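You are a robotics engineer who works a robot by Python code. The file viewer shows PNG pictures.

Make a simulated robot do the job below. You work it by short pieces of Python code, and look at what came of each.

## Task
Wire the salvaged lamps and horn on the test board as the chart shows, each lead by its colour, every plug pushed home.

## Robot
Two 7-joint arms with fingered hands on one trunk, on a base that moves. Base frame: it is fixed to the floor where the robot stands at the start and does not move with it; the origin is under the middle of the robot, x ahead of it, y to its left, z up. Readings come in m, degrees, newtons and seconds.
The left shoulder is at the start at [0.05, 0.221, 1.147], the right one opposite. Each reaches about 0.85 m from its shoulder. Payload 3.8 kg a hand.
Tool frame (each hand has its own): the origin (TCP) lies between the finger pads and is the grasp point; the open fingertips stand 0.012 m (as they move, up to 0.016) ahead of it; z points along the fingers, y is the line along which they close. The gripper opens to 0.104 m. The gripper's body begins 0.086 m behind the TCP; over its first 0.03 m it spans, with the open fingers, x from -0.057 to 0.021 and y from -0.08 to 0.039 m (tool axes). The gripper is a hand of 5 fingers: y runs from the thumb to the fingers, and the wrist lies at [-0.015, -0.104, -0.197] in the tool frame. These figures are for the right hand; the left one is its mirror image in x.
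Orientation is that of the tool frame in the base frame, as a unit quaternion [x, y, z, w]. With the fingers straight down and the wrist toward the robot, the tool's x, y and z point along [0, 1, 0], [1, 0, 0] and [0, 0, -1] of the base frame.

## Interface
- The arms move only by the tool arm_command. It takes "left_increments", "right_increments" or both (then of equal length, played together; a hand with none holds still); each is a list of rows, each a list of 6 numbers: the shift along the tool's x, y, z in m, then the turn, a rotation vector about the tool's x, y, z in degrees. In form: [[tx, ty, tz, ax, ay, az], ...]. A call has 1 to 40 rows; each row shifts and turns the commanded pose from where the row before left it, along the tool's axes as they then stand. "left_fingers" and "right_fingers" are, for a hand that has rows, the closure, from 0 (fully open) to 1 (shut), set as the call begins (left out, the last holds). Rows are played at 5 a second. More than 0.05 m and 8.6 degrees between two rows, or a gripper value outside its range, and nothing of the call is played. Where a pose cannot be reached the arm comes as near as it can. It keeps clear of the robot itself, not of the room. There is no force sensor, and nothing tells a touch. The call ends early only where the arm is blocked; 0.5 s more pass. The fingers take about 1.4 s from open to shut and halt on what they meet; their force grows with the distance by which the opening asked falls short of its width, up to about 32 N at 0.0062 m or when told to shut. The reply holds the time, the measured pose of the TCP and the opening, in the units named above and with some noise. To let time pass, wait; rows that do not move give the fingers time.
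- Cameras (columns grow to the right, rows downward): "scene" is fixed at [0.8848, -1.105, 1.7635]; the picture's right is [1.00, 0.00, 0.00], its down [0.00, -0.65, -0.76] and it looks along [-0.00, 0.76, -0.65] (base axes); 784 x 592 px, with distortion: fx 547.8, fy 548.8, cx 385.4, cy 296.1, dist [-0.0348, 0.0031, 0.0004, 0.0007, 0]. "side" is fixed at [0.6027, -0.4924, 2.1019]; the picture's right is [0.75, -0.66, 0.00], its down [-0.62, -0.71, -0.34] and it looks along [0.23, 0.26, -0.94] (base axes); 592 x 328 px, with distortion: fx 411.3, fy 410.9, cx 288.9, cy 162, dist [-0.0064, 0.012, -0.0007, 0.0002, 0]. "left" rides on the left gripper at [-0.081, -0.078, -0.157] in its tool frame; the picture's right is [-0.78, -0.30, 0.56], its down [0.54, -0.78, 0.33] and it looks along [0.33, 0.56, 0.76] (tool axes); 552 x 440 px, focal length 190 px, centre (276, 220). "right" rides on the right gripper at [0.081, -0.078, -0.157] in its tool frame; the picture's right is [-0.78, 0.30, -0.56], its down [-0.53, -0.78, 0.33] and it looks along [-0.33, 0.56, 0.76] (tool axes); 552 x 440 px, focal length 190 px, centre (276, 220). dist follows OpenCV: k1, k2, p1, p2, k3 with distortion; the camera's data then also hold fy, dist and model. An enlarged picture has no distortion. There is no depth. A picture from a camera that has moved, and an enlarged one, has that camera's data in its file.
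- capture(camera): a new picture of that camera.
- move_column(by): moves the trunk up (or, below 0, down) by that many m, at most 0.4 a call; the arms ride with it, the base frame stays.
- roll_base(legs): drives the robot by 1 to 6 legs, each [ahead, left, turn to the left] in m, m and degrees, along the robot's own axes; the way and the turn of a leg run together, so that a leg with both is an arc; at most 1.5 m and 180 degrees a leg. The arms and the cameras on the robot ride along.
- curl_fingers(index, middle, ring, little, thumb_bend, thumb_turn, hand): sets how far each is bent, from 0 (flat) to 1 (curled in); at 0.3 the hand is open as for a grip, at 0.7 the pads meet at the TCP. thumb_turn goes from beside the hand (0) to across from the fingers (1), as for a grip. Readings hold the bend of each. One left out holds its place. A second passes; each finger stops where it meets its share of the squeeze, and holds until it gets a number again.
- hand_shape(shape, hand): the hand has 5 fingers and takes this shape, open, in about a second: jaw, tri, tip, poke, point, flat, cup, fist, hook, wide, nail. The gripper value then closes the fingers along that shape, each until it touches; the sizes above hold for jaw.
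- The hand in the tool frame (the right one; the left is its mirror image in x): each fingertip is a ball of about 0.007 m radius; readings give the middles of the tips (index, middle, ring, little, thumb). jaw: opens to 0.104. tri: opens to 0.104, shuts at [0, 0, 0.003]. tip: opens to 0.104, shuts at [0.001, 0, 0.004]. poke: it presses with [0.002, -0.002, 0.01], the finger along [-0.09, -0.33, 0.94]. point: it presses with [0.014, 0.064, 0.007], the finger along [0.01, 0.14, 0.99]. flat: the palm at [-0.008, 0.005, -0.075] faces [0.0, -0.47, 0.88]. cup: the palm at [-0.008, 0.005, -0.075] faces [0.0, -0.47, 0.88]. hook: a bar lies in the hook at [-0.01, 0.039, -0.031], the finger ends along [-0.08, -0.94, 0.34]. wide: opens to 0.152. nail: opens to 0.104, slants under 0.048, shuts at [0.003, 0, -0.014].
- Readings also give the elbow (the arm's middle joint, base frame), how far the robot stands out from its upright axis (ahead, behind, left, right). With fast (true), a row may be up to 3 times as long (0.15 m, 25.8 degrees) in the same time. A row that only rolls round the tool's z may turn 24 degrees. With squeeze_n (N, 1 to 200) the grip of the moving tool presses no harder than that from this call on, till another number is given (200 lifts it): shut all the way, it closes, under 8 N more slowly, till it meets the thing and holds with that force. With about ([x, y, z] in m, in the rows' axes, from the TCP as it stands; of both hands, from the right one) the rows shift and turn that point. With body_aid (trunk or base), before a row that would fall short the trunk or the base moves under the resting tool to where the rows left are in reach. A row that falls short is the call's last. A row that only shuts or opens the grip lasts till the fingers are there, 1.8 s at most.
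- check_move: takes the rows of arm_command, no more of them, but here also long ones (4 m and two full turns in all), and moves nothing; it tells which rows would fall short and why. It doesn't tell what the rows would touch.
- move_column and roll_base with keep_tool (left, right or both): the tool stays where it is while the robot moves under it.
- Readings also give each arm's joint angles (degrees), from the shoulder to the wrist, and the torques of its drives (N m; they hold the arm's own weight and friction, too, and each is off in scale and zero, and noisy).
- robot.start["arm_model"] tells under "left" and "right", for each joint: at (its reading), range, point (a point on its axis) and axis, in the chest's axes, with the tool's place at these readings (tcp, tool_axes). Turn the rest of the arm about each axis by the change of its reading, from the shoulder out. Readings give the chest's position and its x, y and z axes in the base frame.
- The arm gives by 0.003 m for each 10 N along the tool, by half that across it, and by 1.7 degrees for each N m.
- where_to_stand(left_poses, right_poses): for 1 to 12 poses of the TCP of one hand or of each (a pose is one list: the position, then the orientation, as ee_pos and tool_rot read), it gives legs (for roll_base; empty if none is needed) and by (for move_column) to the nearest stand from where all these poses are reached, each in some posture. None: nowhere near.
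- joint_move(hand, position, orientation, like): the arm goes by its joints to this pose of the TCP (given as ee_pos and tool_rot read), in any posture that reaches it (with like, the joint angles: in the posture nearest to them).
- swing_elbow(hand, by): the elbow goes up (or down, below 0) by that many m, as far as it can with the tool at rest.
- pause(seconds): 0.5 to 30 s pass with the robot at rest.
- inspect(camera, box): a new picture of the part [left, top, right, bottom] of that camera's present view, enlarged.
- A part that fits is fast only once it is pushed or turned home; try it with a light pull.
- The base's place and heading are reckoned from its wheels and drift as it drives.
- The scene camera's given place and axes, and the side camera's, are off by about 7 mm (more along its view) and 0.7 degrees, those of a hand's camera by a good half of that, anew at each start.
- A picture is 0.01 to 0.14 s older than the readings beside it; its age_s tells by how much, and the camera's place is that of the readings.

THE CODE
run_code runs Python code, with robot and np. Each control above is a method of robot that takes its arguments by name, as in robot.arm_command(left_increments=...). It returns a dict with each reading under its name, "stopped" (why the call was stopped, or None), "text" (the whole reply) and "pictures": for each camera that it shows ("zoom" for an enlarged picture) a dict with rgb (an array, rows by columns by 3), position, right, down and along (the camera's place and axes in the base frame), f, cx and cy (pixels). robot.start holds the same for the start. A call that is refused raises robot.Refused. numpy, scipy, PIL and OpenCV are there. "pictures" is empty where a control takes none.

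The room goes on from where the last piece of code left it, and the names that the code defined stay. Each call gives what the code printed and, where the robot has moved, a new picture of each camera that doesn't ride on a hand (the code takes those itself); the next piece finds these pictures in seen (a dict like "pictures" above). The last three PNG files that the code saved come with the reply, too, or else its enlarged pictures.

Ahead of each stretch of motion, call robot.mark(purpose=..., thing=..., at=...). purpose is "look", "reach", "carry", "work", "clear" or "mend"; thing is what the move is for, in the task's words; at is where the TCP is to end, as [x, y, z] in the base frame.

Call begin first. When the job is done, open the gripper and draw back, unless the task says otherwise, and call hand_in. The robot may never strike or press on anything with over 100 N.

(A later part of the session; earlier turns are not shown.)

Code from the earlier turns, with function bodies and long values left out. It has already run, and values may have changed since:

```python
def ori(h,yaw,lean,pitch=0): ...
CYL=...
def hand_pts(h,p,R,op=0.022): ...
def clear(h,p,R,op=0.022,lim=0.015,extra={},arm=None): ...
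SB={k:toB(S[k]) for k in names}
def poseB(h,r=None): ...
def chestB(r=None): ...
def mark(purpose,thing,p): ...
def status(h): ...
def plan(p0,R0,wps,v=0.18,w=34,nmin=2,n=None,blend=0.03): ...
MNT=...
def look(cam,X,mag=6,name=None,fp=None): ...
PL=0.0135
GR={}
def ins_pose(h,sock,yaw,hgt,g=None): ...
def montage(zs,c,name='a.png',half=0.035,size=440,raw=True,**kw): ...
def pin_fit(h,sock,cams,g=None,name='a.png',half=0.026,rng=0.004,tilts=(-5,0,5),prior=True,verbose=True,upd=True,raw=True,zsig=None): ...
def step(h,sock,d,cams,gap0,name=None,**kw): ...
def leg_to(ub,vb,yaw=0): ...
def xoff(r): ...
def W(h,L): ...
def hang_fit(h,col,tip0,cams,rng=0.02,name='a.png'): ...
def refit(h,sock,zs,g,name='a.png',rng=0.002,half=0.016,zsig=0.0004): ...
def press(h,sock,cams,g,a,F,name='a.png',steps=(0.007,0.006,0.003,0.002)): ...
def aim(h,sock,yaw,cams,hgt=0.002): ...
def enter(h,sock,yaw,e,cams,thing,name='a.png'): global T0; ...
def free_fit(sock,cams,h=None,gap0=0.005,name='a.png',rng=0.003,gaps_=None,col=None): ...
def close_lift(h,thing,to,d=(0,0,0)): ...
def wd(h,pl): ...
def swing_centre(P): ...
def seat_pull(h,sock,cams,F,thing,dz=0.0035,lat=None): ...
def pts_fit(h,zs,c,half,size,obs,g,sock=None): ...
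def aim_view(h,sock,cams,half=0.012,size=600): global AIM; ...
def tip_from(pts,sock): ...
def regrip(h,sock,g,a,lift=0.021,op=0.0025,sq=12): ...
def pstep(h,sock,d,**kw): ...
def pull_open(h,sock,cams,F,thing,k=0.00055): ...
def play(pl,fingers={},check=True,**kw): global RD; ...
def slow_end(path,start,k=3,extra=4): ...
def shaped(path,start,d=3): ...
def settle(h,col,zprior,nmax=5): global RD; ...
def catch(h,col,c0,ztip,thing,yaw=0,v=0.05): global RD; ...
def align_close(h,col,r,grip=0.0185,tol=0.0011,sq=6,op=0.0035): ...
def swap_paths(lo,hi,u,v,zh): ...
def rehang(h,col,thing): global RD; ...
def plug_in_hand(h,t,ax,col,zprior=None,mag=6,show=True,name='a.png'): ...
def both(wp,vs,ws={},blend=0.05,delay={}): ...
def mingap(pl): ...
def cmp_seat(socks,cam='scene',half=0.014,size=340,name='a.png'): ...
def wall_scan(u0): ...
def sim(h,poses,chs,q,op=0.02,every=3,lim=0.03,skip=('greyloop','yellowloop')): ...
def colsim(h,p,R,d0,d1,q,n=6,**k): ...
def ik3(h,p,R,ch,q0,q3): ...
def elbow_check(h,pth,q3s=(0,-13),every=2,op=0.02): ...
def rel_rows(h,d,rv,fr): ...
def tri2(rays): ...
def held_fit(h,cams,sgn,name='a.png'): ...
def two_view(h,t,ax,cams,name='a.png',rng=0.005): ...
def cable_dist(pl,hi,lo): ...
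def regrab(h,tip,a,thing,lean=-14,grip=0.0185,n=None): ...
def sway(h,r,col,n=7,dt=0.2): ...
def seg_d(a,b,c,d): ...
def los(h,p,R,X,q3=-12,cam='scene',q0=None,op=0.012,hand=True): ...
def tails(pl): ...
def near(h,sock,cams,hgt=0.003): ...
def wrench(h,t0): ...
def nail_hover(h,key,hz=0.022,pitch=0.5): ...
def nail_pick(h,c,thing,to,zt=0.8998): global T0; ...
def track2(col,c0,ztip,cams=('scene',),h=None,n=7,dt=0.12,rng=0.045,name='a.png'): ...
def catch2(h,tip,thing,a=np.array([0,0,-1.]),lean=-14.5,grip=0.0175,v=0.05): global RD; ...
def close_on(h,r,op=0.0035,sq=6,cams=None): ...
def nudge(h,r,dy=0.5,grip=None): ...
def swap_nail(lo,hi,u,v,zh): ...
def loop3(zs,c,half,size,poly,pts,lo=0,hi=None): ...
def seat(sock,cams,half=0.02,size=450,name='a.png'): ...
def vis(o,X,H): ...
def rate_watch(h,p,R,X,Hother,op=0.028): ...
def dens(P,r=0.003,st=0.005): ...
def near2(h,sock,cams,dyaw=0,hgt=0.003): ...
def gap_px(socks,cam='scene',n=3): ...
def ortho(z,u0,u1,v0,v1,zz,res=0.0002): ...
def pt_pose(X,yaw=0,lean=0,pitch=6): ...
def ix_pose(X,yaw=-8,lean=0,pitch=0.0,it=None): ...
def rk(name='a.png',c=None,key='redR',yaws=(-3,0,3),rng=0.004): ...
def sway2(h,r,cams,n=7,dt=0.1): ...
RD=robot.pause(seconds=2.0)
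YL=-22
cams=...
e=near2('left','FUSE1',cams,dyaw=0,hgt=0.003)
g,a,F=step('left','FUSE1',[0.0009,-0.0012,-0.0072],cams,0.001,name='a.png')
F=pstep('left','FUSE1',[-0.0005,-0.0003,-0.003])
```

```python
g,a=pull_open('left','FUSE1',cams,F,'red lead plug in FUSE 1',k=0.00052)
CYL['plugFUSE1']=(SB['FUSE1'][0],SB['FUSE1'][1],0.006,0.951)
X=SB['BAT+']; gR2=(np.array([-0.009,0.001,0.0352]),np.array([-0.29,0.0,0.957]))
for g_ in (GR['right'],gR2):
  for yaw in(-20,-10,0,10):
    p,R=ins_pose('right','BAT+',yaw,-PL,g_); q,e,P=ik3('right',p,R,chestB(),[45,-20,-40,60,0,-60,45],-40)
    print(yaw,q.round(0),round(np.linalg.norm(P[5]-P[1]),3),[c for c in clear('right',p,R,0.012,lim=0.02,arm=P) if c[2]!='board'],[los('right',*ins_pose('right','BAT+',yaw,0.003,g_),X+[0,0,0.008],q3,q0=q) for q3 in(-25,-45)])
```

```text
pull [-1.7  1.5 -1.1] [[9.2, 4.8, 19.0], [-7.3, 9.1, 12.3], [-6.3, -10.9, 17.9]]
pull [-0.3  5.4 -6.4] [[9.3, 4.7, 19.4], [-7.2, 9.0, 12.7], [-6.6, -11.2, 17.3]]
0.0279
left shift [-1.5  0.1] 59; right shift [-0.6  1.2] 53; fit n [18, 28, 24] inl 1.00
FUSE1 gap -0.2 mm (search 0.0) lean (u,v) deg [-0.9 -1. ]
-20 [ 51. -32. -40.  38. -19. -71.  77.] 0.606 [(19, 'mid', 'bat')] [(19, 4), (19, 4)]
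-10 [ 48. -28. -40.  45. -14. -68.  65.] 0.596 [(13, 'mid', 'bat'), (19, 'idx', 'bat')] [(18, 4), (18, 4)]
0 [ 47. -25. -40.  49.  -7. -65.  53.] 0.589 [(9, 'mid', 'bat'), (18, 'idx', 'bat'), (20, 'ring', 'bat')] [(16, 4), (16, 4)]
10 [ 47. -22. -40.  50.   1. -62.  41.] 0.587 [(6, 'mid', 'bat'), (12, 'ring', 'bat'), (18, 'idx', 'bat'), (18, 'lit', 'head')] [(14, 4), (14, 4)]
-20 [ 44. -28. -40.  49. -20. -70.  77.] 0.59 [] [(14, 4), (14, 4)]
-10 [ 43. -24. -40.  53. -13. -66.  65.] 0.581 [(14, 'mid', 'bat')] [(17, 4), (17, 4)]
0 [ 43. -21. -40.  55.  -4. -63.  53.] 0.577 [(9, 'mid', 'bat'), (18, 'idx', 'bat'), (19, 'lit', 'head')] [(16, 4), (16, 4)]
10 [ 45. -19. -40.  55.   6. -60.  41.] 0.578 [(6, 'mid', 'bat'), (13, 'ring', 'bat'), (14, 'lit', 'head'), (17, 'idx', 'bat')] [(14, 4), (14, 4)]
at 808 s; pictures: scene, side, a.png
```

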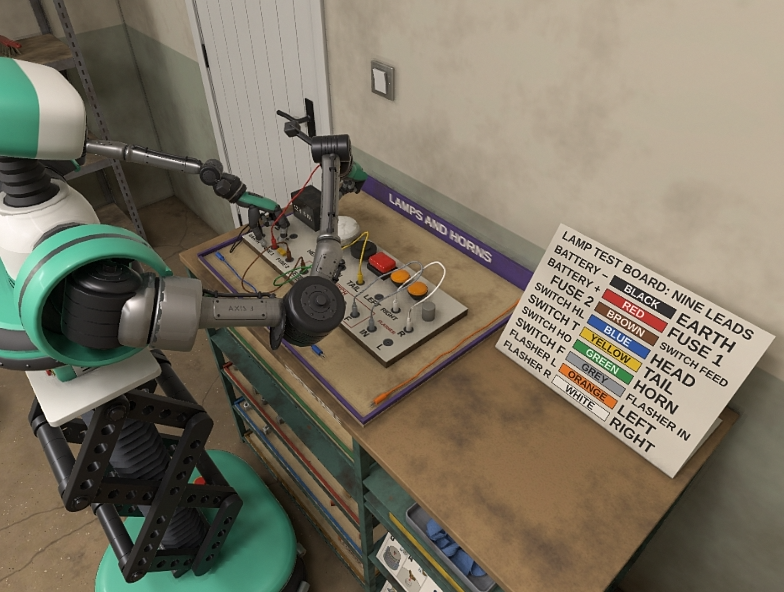

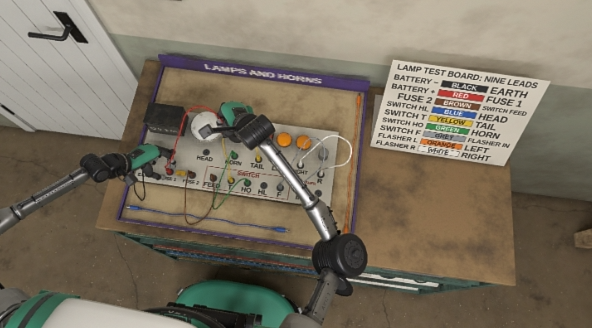

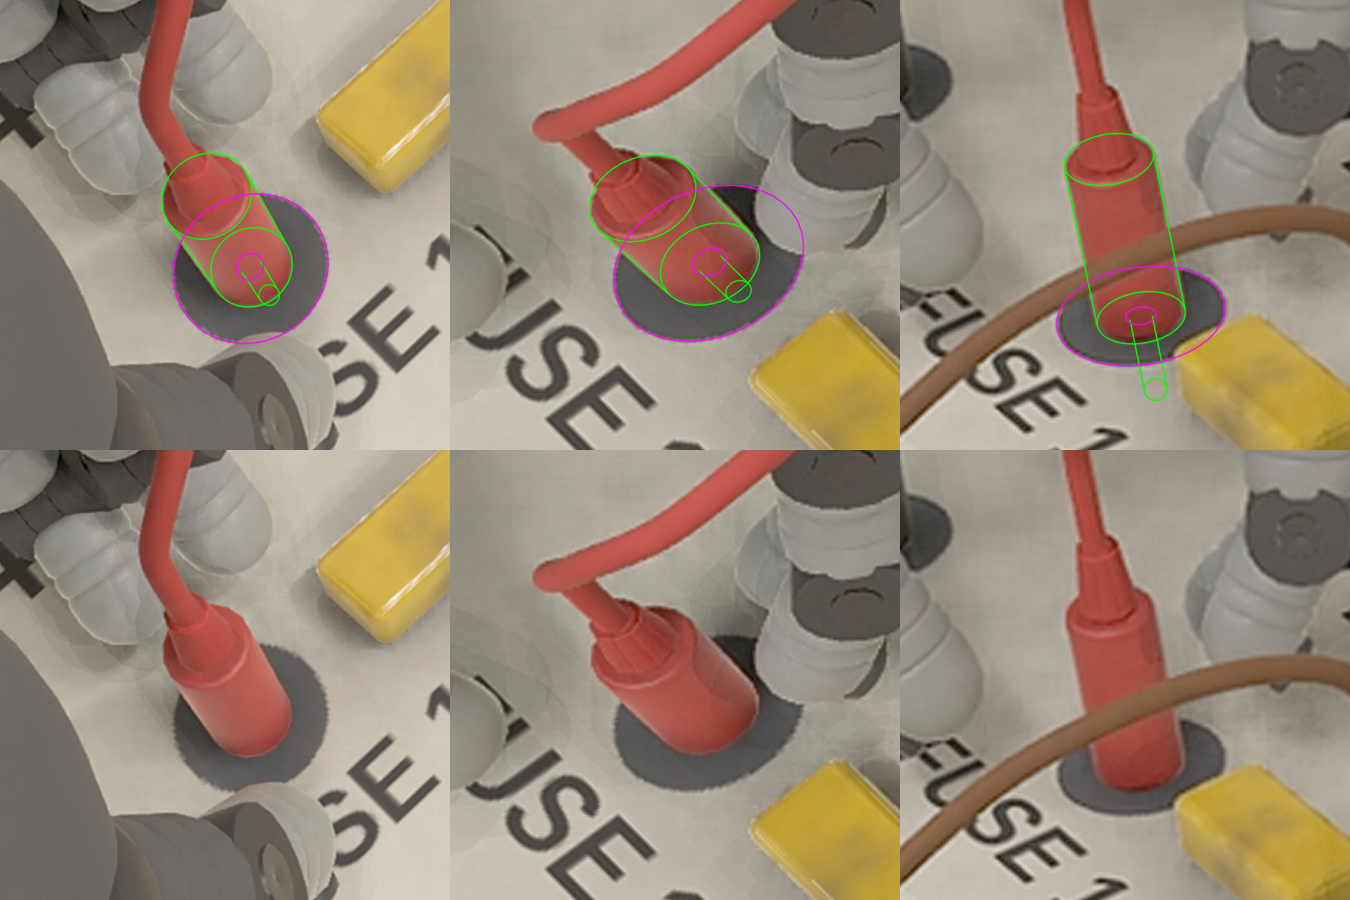

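```python
YR=-8; pR_,RR_=ins_pose('right','BAT+',YR,0.003,gR2); HR_=np.vstack(list(hand_pts('right',pR_,RR_,0.008).values())); res=[]
o=pR_+RR_@MNT['right'][0]-X; print('own az',np.degrees(np.arctan2(o[1],o[0])),'el',np.degrees(np.arcsin(o[2]/np.linalg.norm(o))))
OB=np.vstack([HR_,dens([SB['BAT-'],SB['BAT-']+[0,0,0.06]],0.006),dens([SB['EARTH'],SB['EARTH']+[0,0,0.06]],0.006)])
for u in (-0.07,-0.10,-0.13,-0.16):
  for v in (0.03,0.06,0.09,0.12):
    for z in (1.04,1.07,1.10):
      for yaw in (-30,-15,0,15):
        for lean in (-30,-20,-10,0,10):
            p=np.array([u,v,z]); R=ori('left',yaw,lean)
            o=p+R@MNT['left'][0]; d=(R@MNT['left'][1]).T@(X-o)
            if d[2]<=0 or abs(d[0]/d[2])>1.2 or abs(d[1]/d[2])>1.0 or vis(o,X,OB)<0.010: continue
            r_=rate_watch('left',p,R,X,HR_)
            if r_['gap']>50 and not clear('left',p,R,0.028,lim=0.03): res.append((u,v,z,yaw,lean,r_))
print(len(res))
for r_ in sorted(res,key=lambda r:r[5]['dist'])[:16]: print(r_)
```

```text
own az -119.04369149226589 el 68.33108653717575
274
(-0.16, 0.12, 1.04, -30, 10, {'px': array([ 193., -100.]), 'dist': np.float64(0.32), 'az': -158, 'el': 56, 'vo': 12, 'vs': 53, 'gap': 80})
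(-0.13, 0.12, 1.04, 0, -10, {'px': array([198.,  36.]), 'dist': np.float64(0.325), 'az': -171, 'el': 65, 'vo': 10, 'vs': 53, 'gap': 81})
(-0.16, 0.09, 1.04, -30, 10, {'px': array([ 160., -100.]), 'dist': np.float64(0.327), 'az': -150, 'el': 54, 'vo': 12, 'vs': 53, 'gap': 82})
(-0.13, 0.12, 1.04, -30, 0, {'px': array([158., -48.]), 'dist': np.float64(0.328), 'az': -161, 'el': 60, 'vo': 11, 'vs': 53, 'gap': 84})
(-0.16, 0.12, 1.04, -15, 0, {'px': array([220., -42.]), 'dist': np.float64(0.328), 'az': -166, 'el': 60, 'vo': 12, 'vs': 53, 'gap': 87})
(-0.1, 0.12, 1.04, 0, -20, {'px': array([146.,  58.]), 'dist': np.float64(0.331), 'az': -171, 'el': 65, 'vo': 10, 'vs': 53, 'gap': 87})
(-0.07, 0.12, 1.04, 0, -30, {'px': array([105.,  76.]), 'dist': np.float64(0.332), 'az': -171, 'el': 65, 'vo': 10, 'vs': 53, 'gap': 90})
(-0.1, 0.12, 1.04, -30, -10, {'px': array([128., -10.]), 'dist': np.float64(0.333), 'az': -166, 'el': 62, 'vo': 11, 'vs': 53, 'gap': 91})
(-0.16, 0.09, 1.04, -15, 0, {'px': array([190., -54.]), 'dist': np.float64(0.333), 'az': -156, 'el': 58, 'vo': 11, 'vs': 53, 'gap': 83})
(-0.13, 0.09, 1.04, -30, 0, {'px': array([133., -53.]), 'dist': np.float64(0.334), 'az': -152, 'el': 58, 'vo': 10, 'vs': 53, 'gap': 83})
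(-0.13, 0.12, 1.04, 15, -20, {'px': array([182.,  92.]), 'dist': np.float64(0.335), 'az': -174, 'el': 64, 'vo': 11, 'vs': 53, 'gap': 96})
(-0.07, 0.12, 1.04, -30, -20, {'px': array([101.,  19.]), 'dist': np.float64(0.336), 'az': -171, 'el': 63, 'vo': 11, 'vs': 53, 'gap': 98})
(-0.1, 0.12, 1.04, 15, -30, {'px': array([130., 102.]), 'dist': np.float64(0.336), 'az': -171, 'el': 64, 'vo': 11, 'vs': 53, 'gap': 95})
(-0.13, 0.12, 1.04, -15, -10, {'px': array([170.,  -1.]), 'dist': np.float64(0.336), 'az': -168, 'el': 61, 'vo': 12, 'vs': 53, 'gap': 95})
(-0.16, 0.06, 1.04, -30, 10, {'px': array([ 134., -100.]), 'dist': np.float64(0.337), 'az': -143, 'el': 52, 'vo': 11, 'vs': 53, 'gap': 90})
(-0.16, 0.12, 1.04, 0, -10, {'px': array([225.,  24.]), 'dist': np.float64(0.339), 'az': -172, 'el': 60, 'vo': 13, 'vs': 53, 'gap': 103})
at 808 s; pictures: none, as the robot has not moved
```

```python
tgt=ins_pose('right','BAT+',YR,0.012,gR2); pl0,Rl0=poseB('left')
wp={'left':[(pl0+[-0.006,0.003,0.04],Rl0),(np.array([0.025,0.02,1.05]),ori('left',-22,2)),(np.array([-0.11,0.08,1.06]),ori('left',-20,-8))],
    'right':[(np.array([0.17,0.066,1.10]),ori('right',6,-4)),(tgt[0]+[0.028,-0.004,0.06],tgt[1]),(tgt[0]+[0.003,0,0.012],tgt[1]),tgt]}
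pL=plan(*poseB('left'),wp['left'],v=0.11,w=30,blend=0.03); pR=[poseB('right')]*4+slow_end(plan(*poseB('right'),wp['right'],v=0.10,w=30,blend=0.04),poseB('right'),k=3,extra=3)
n=max(len(pL),len(pR)); pl={'left':pL+[pL[-1]]*(n-len(pL)),'right':pR+[pR[-1]]*(n-len(pR))}; print(n); m=mingap(pl)
print([clear('right',*x,0.012,lim=0.015) for x in pl['right'][-10::2]]); print([clear('left',*x,0.028,lim=0.012) for x in pl['left'][:8]])
if m>0.04:
    mark('carry','red lead plug to BAT+',tgt[0])
    if play(pl):
        status('left'); status('right'); print(RD['right_fingertips'])
        cams=['right','left','scene']; tip,a,zs=pin_fit('right','BAT+',cams,rng=0.005,tilts=(-12,-8,-4,0,4,8,12))
```

```text
23
min gap 0.067 dist [0.27, 0.26, 0.24, 0.22, 0.21, 0.21, 0.22, 0.21, 0.2, 0.2, 0.2, 0.2]
[[], [], [], [(13, 'mid', 'bat')], [(13, 'mid', 'bat')]]
[[(3, 'idxtip', 'plugFUSE1'), (6, 'idx', 'plugFUSE1')], [(4, 'idxtip', 'plugFUSE1')], [], [], [], [], [], []]
left p [-0.1104  0.0787  1.0591] q [80.2, 67.8, -79.1, 78.7, 100.6, -54.0, -11.5] elb [-0.218 -0.331  1.255] op 0.0279 tips [-0.009, 0.0214, 0.0036] [-0.0001, -0.0219, 0.0032] stop None
right p [0.0609 0.0643 0.9615] q [71.3, -10.1, -85.8, 56.5, 33.0, -63.9, 90.3] elb [ 0.406 -0.203  1.184] op 0.0068 tips [0.0097, 0.0088, 0.0036] [-0.0002, -0.0098, 0.0019] stop None
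[[0.0097, 0.0088, 0.0036], [-0.0095, 0.0095, 0.0039], [-0.025, -0.0052, -0.0631], [-0.0362, -0.0071, -0.068], [-0.0002, -0.0098, 0.0019]]
right [-0.3  1.5] 43; left [-1.   0.3] 66; fit n [17, 20, 21] inl 0.94
right tip [-3.8  1.  36.4] axis [-0.133 -0.054  0.99 ] tilt 8.2 at tips xy [0.6 2.8] grip from front 19.8 | board tip [0.0543 0.0665 0.9255] axis [-0.161 -0.026 -0.987]
  pin - socket (mm) [-4.45  1.73 10.88] lean (u,v) [9.3 1.5]
at 813 s; pictures: scene, side, a.png
```

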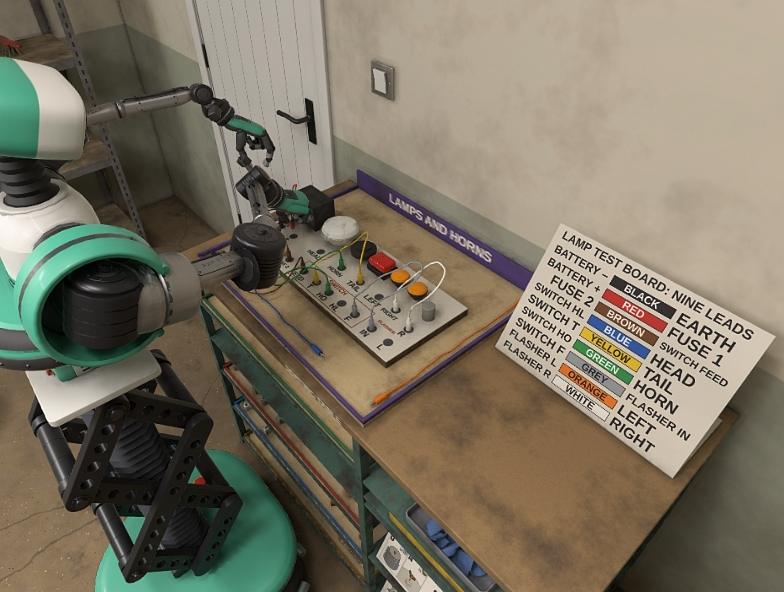

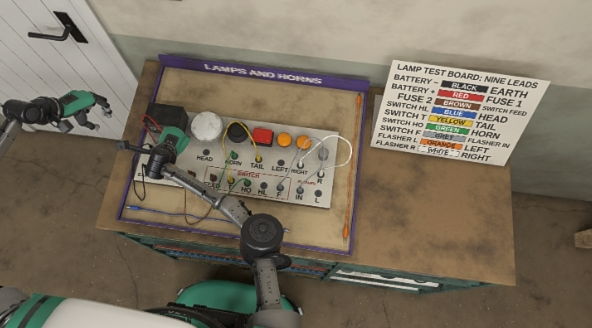

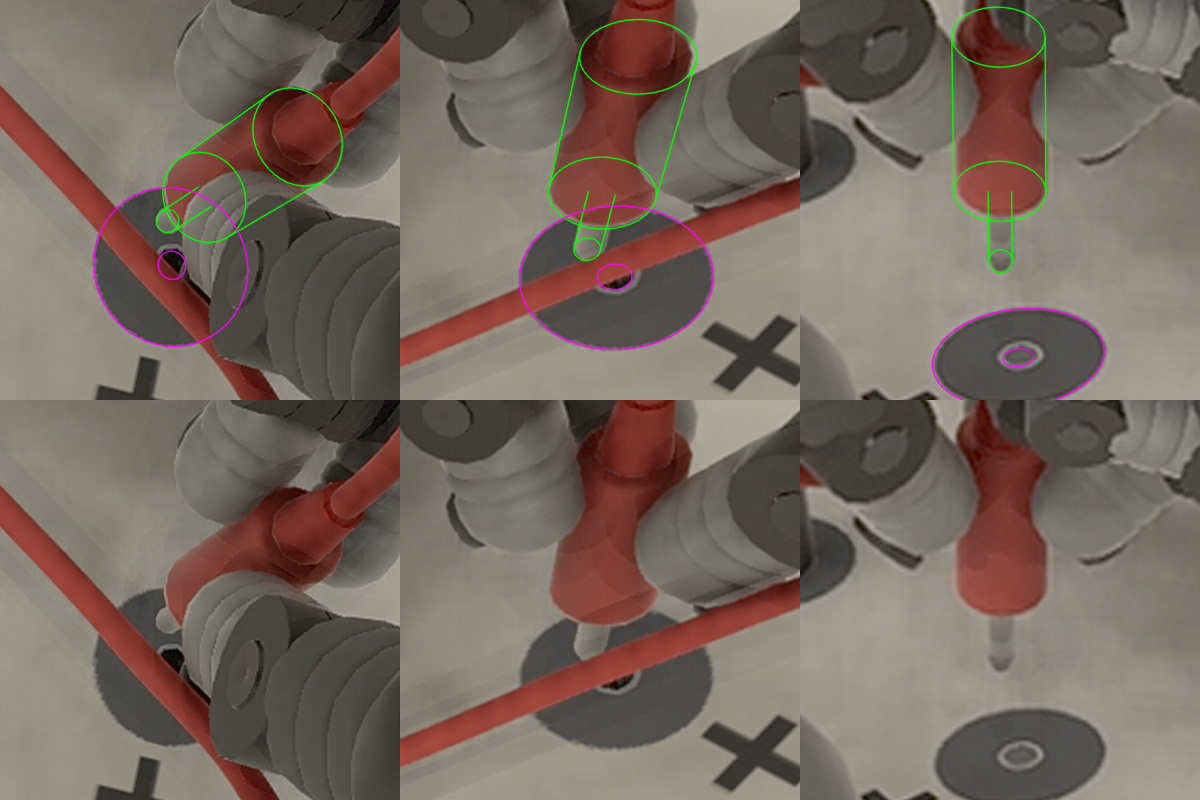

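```python
pp,RR=ins_pose('right','BAT+',YR+2,-PL); print(clear('right',pp,RR,0.008,lim=0.016),wd('right',[(pp,RR)])[1])
e=near2('right','BAT+',cams,dyaw=2,hgt=0.003)
```

```text
[(12, 'thtip', 'board'), (13, 'idxtip', 'board'), (15, 'mid', 'bat')] [0.593]
right [-0.4  1.7] 43; left [-0.9  0.3] 44; fit n [18, 15, 21] inl 0.90
  pin - socket (mm) [-0.26 -0.2   3.27] lean (u,v) [0.4 0.4] in tool [-3.9  1.  36.6]
at 814 s; pictures: scene, side, a.png
```

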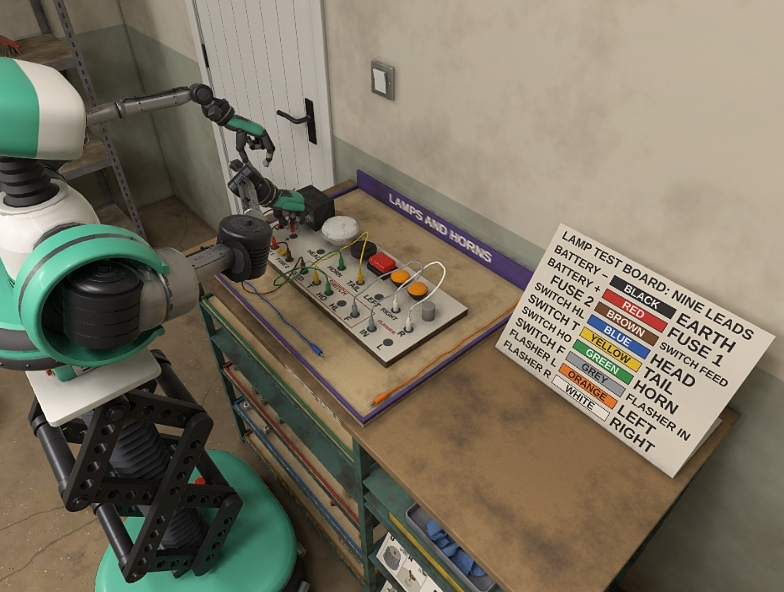

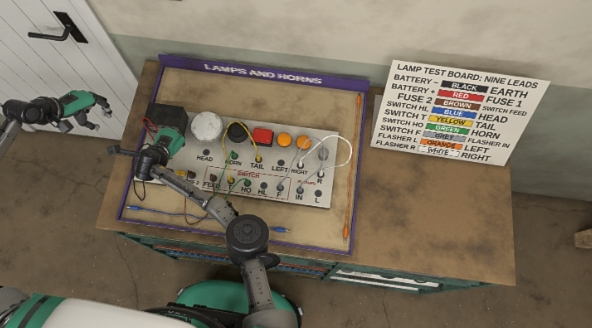

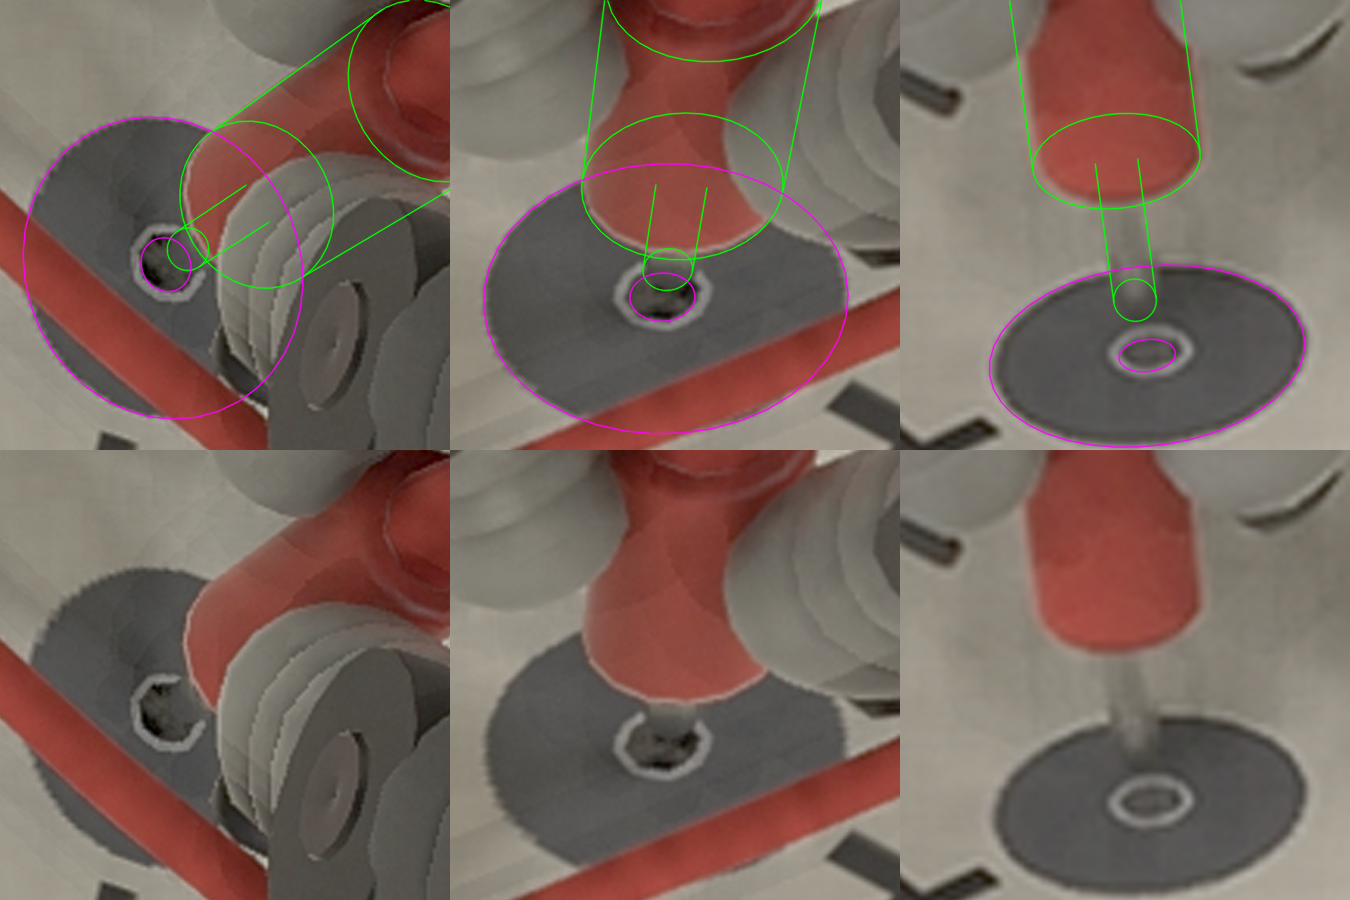

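```python
e=np.array([-0.0003,-0.0003,0.0033])
g,a,F=enter('right','BAT+',YR+2,e,cams,'red lead plug into BAT+',name='b.png'); print(RD['right_fingertips'])
if g<0.0112 and F[2]<6 and np.degrees(np.linalg.norm(a[:2]))<6:
    g,a,F=step('right','BAT+',np.r_[np.clip(a[:2]*0.012,-0.001,0.001)+[0,-0.0004],-0.0075],cams,0.005,name='a.png',fingers=1,squeeze_n=10); print(RD['right_fingertips'])
```

```text
F [ 2.6 -1.3  5.9] [[-7.4, 8.8, 29.6], [10.7, 7.5, 26.9], [-0.0, -9.5, 29.6]]
left shift [-0.7  0.3] 34; fit n [17, 8, 17] inl 0.98
BAT+ gap 9.7 mm (search 10.0) lean (u,v) deg [ 2.7 -0.6]
[[0.0097, 0.0088, 0.0036], [-0.0087, 0.0093, 0.0038], [-0.025, -0.0052, -0.0631], [-0.0358, -0.006, -0.069], [0.0006, -0.0086, 0.0014]]
moved [-0.9 -0.9 -5.1] F [ 3.5 -2.5 11.6] [[-7.7, 7.3, 23.9], [9.8, 6.6, 21.8], [-0.8, -10.2, 23.0]]
fit n [14, 6, 10] inl 0.88
BAT+ gap 5.1 mm (search 5.0) lean (u,v) deg [4.5 0.4]
[[0.0089, 0.0083, 0.0041], [-0.0087, 0.0093, 0.0038], [-0.0258, -0.0045, -0.0646], [-0.0374, -0.0057, -0.0696], [0.0003, -0.0084, 0.0028]]
at 816 s; pictures: scene, side, b.png, a.png
```

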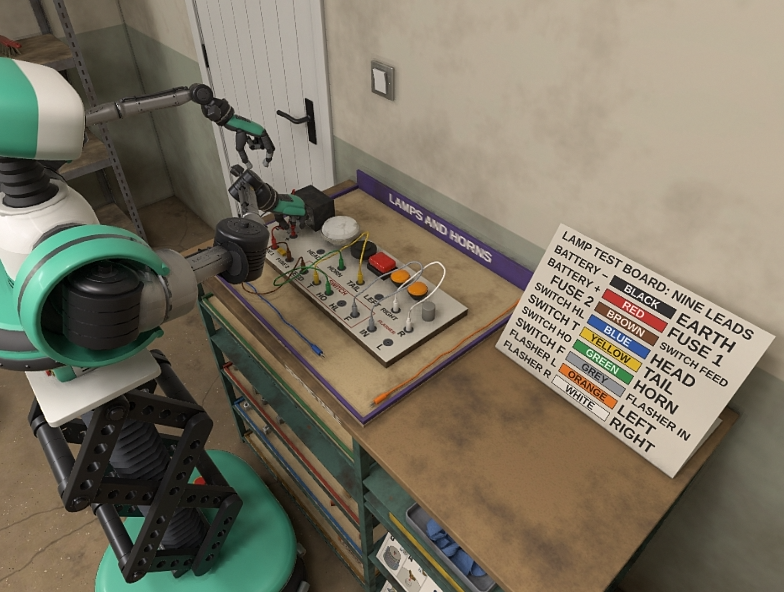

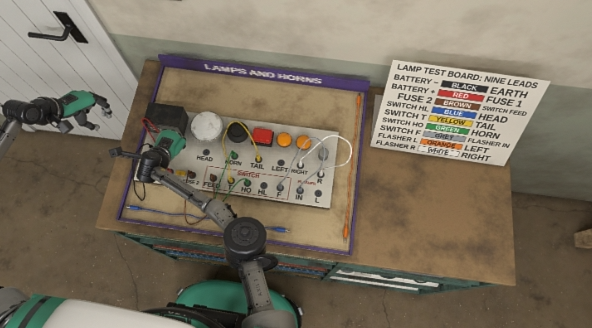

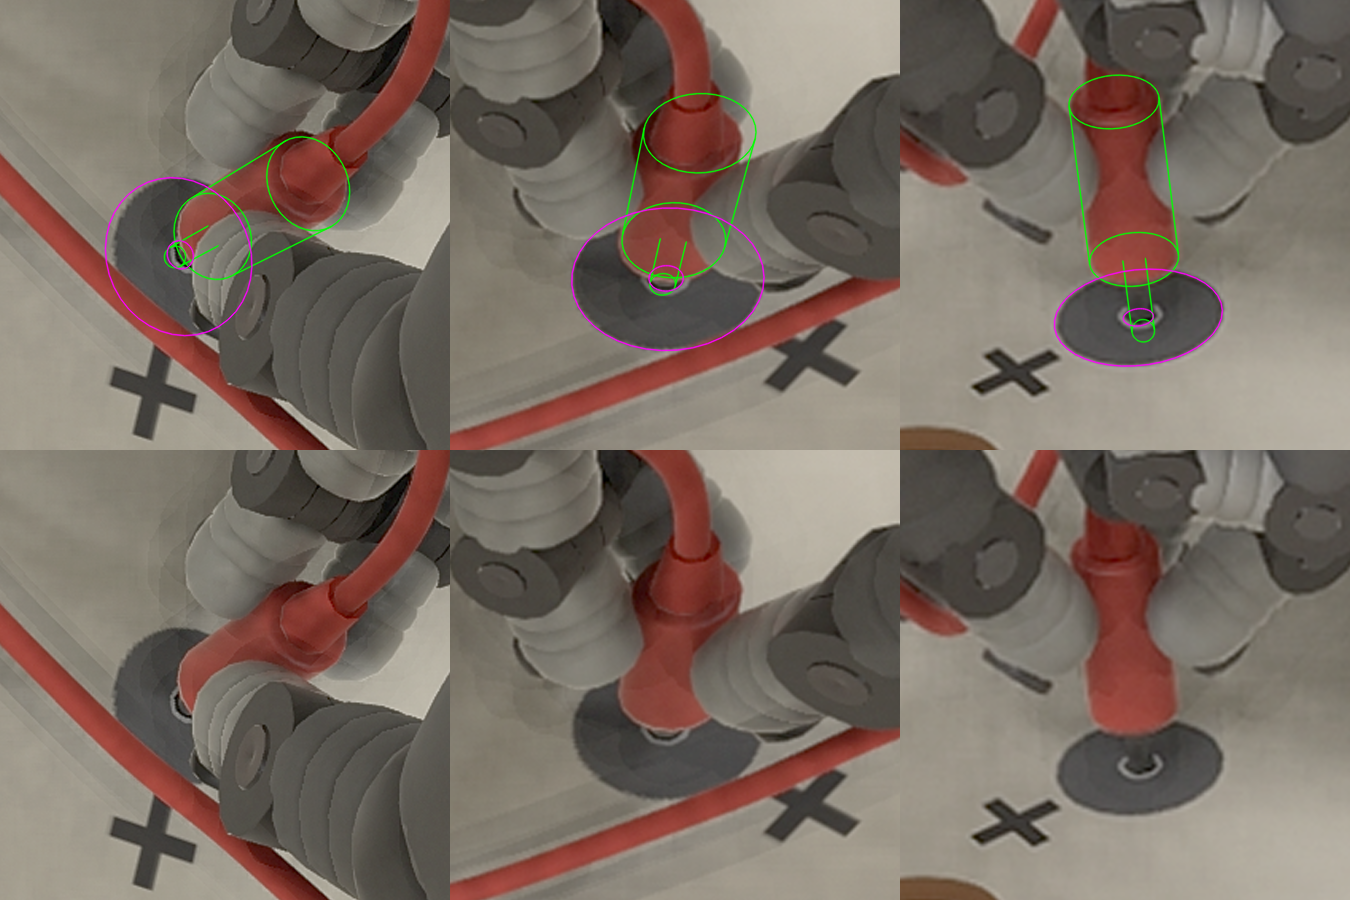

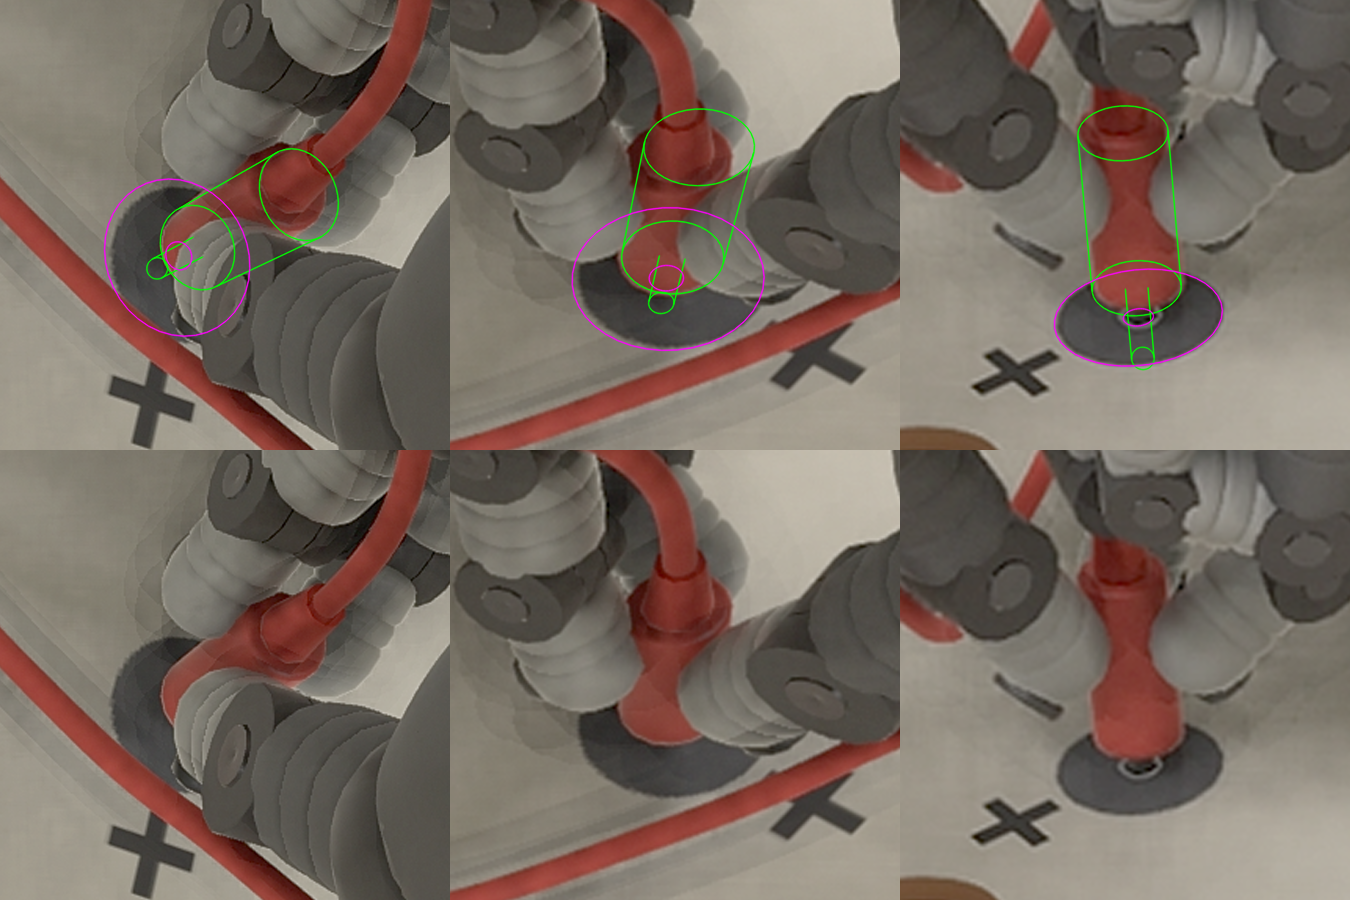

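```python
F=pstep('right','BAT+',[0.0002,-0.0015,-0.0068])
seat('BAT+',['right','left','scene'])
```

```text
cmd [ 0.2 -1.5 -6.8] moved [ 0.1 -1.3 -4.7] F [ 1.9  0.  12.2] [[-7.5, 6.1, 19.2], [10.0, 5.4, 17.1], [-0.7, -11.4, 18.3]] [ 0.0083  0.0093 -0.0084]
at 817 s; pictures: scene, side, a.png
```

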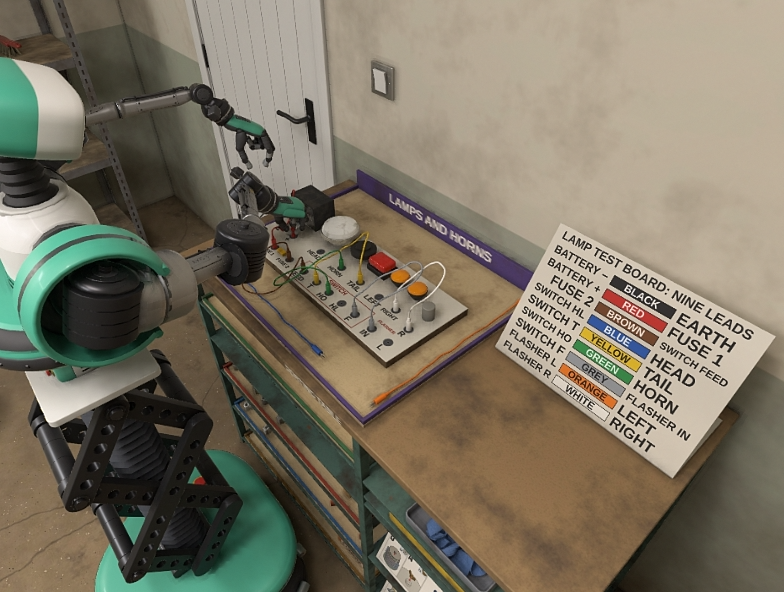

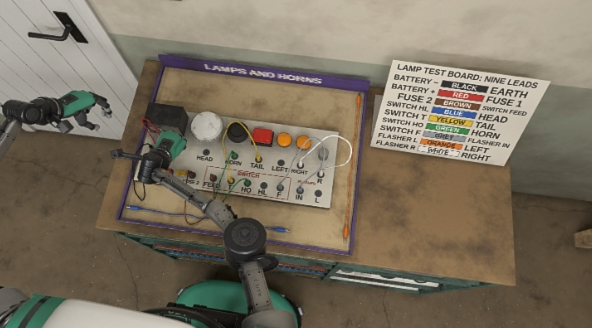

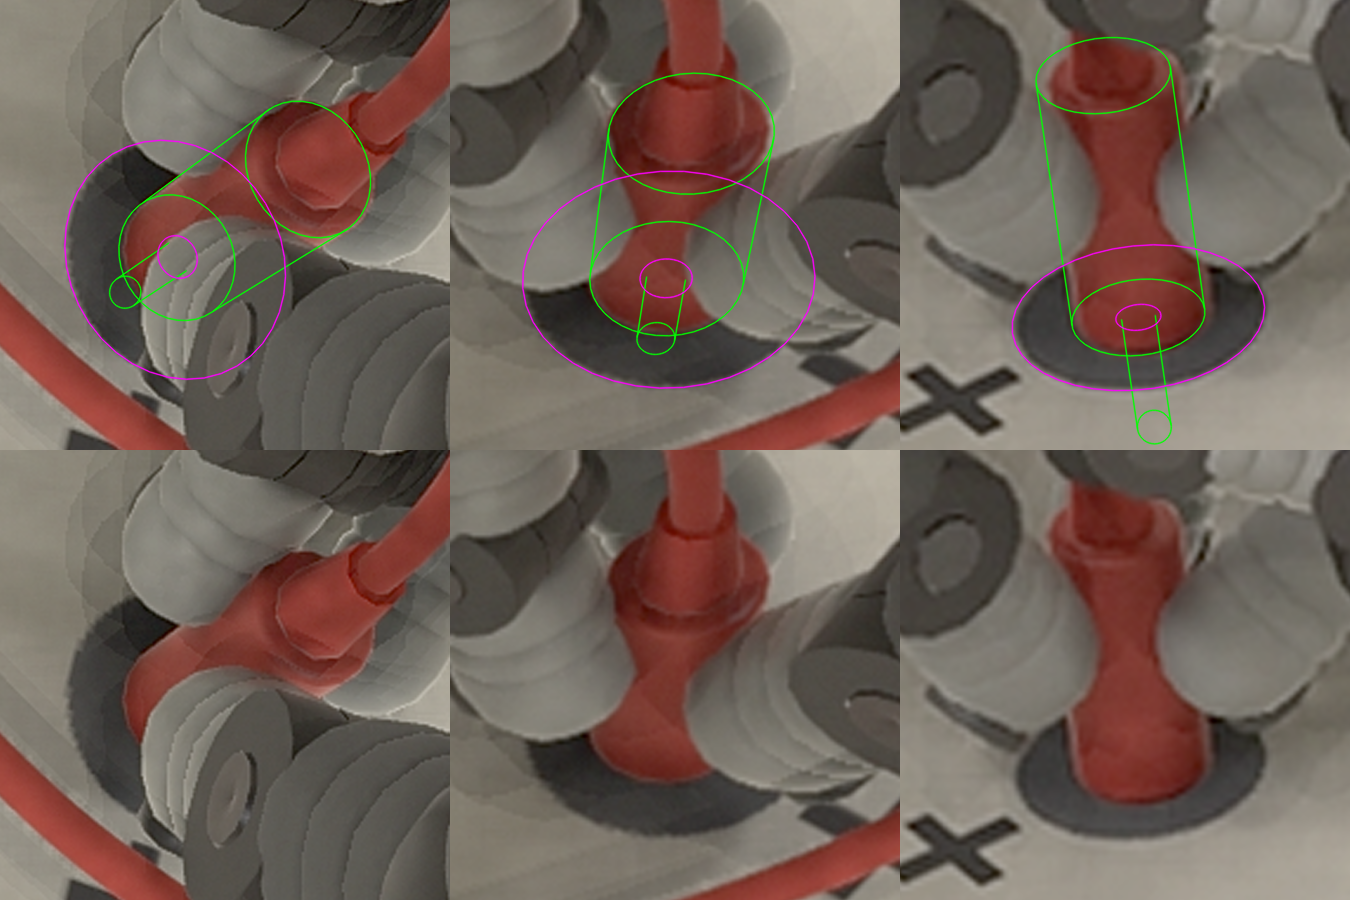

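```python
F=pstep('right','BAT+',[-0.0005,-0.0004,-0.0028]); print(gap_px(['BAT+','FUSE1']))
cmp_seat(['BAT+','FUSE1','HO'],name='b.png')
```

```text
cmd [-0.5 -0.4 -2.8] moved [ 0.3 -1.4 -0.7] F [ 2.   2.1 14.2] [[-7.5, 5.6, 18.9], [9.8, 4.0, 16.1], [0.4, -11.9, 18.2]] [ 0.0092  0.0092 -0.0074]
{'BAT+': -0.23, 'FUSE1': 0.24}
at 818 s; pictures: scene, side, b.png
```

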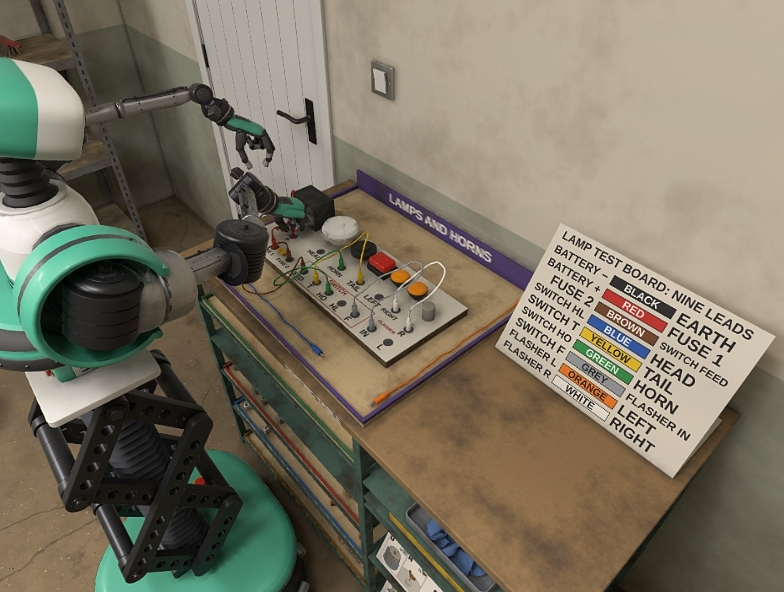

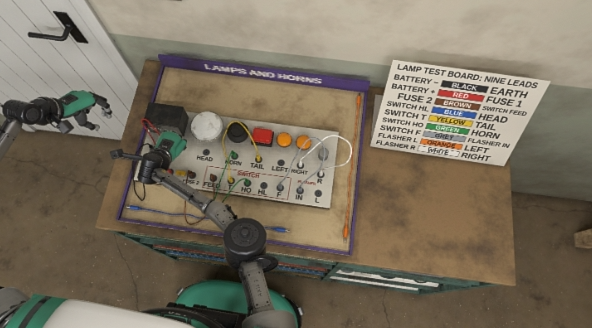

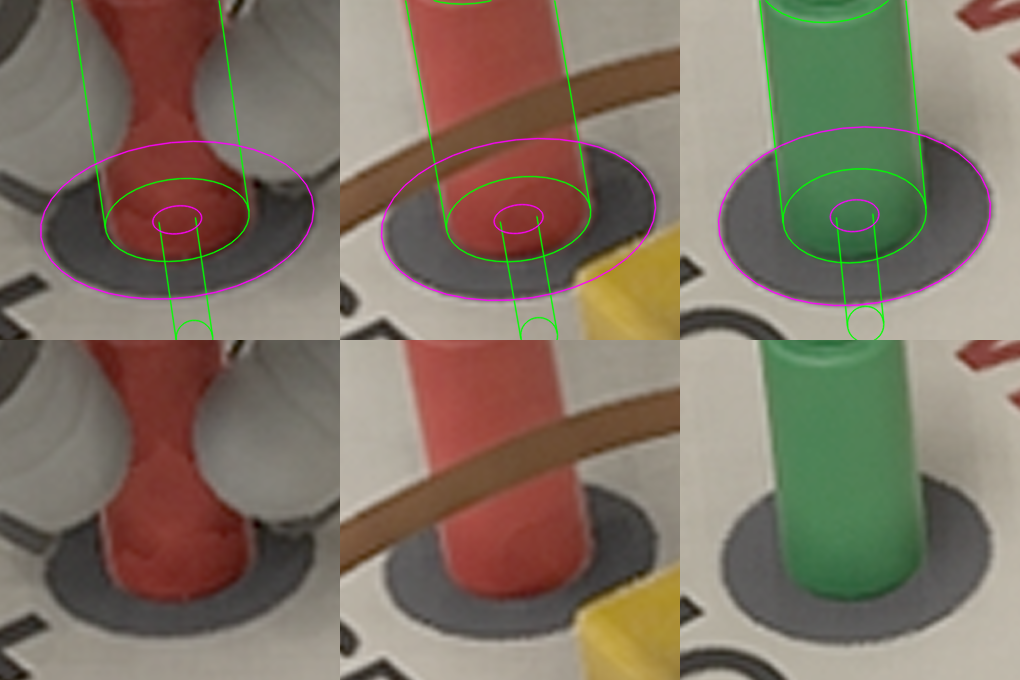

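```python
g,a=pull_open('right','BAT+',cams,F,'red lead plug in BAT+',k=0.00055)
CYL['plugBAT+']=(SB['BAT+'][0],SB['BAT+'][1],0.006,0.951)
c=np.array([0.04,0.05,1.0]); zs=[look('left',c,1.5),look('right',c,1.2),look('scene',c,5)]
montage(zs,c,name='b.png',half=0.11,size=500,raw=False)
```

```text
pull [ 2.3  1.5 -0.3] [[-7.9, 6.9, 18.4], [9.3, 5.2, 15.6], [0.0, -11.4, 16.9]]
pull [ 3.5  0.3 -3.3] [[-7.7, 5.7, 17.8], [9.9, 5.1, 16.5], [-0.5, -12.0, 18.7]]
0.0303
right shift [-1.9  0.3] 68; left shift [-0.8 -0.8] 70; fit n [22, 27, 25] inl 1.00
BAT+ gap -0.5 mm (search -0.5) lean (u,v) deg [-0.1  0. ]
at 821 s; pictures: scene, side, a.png, b.png
```

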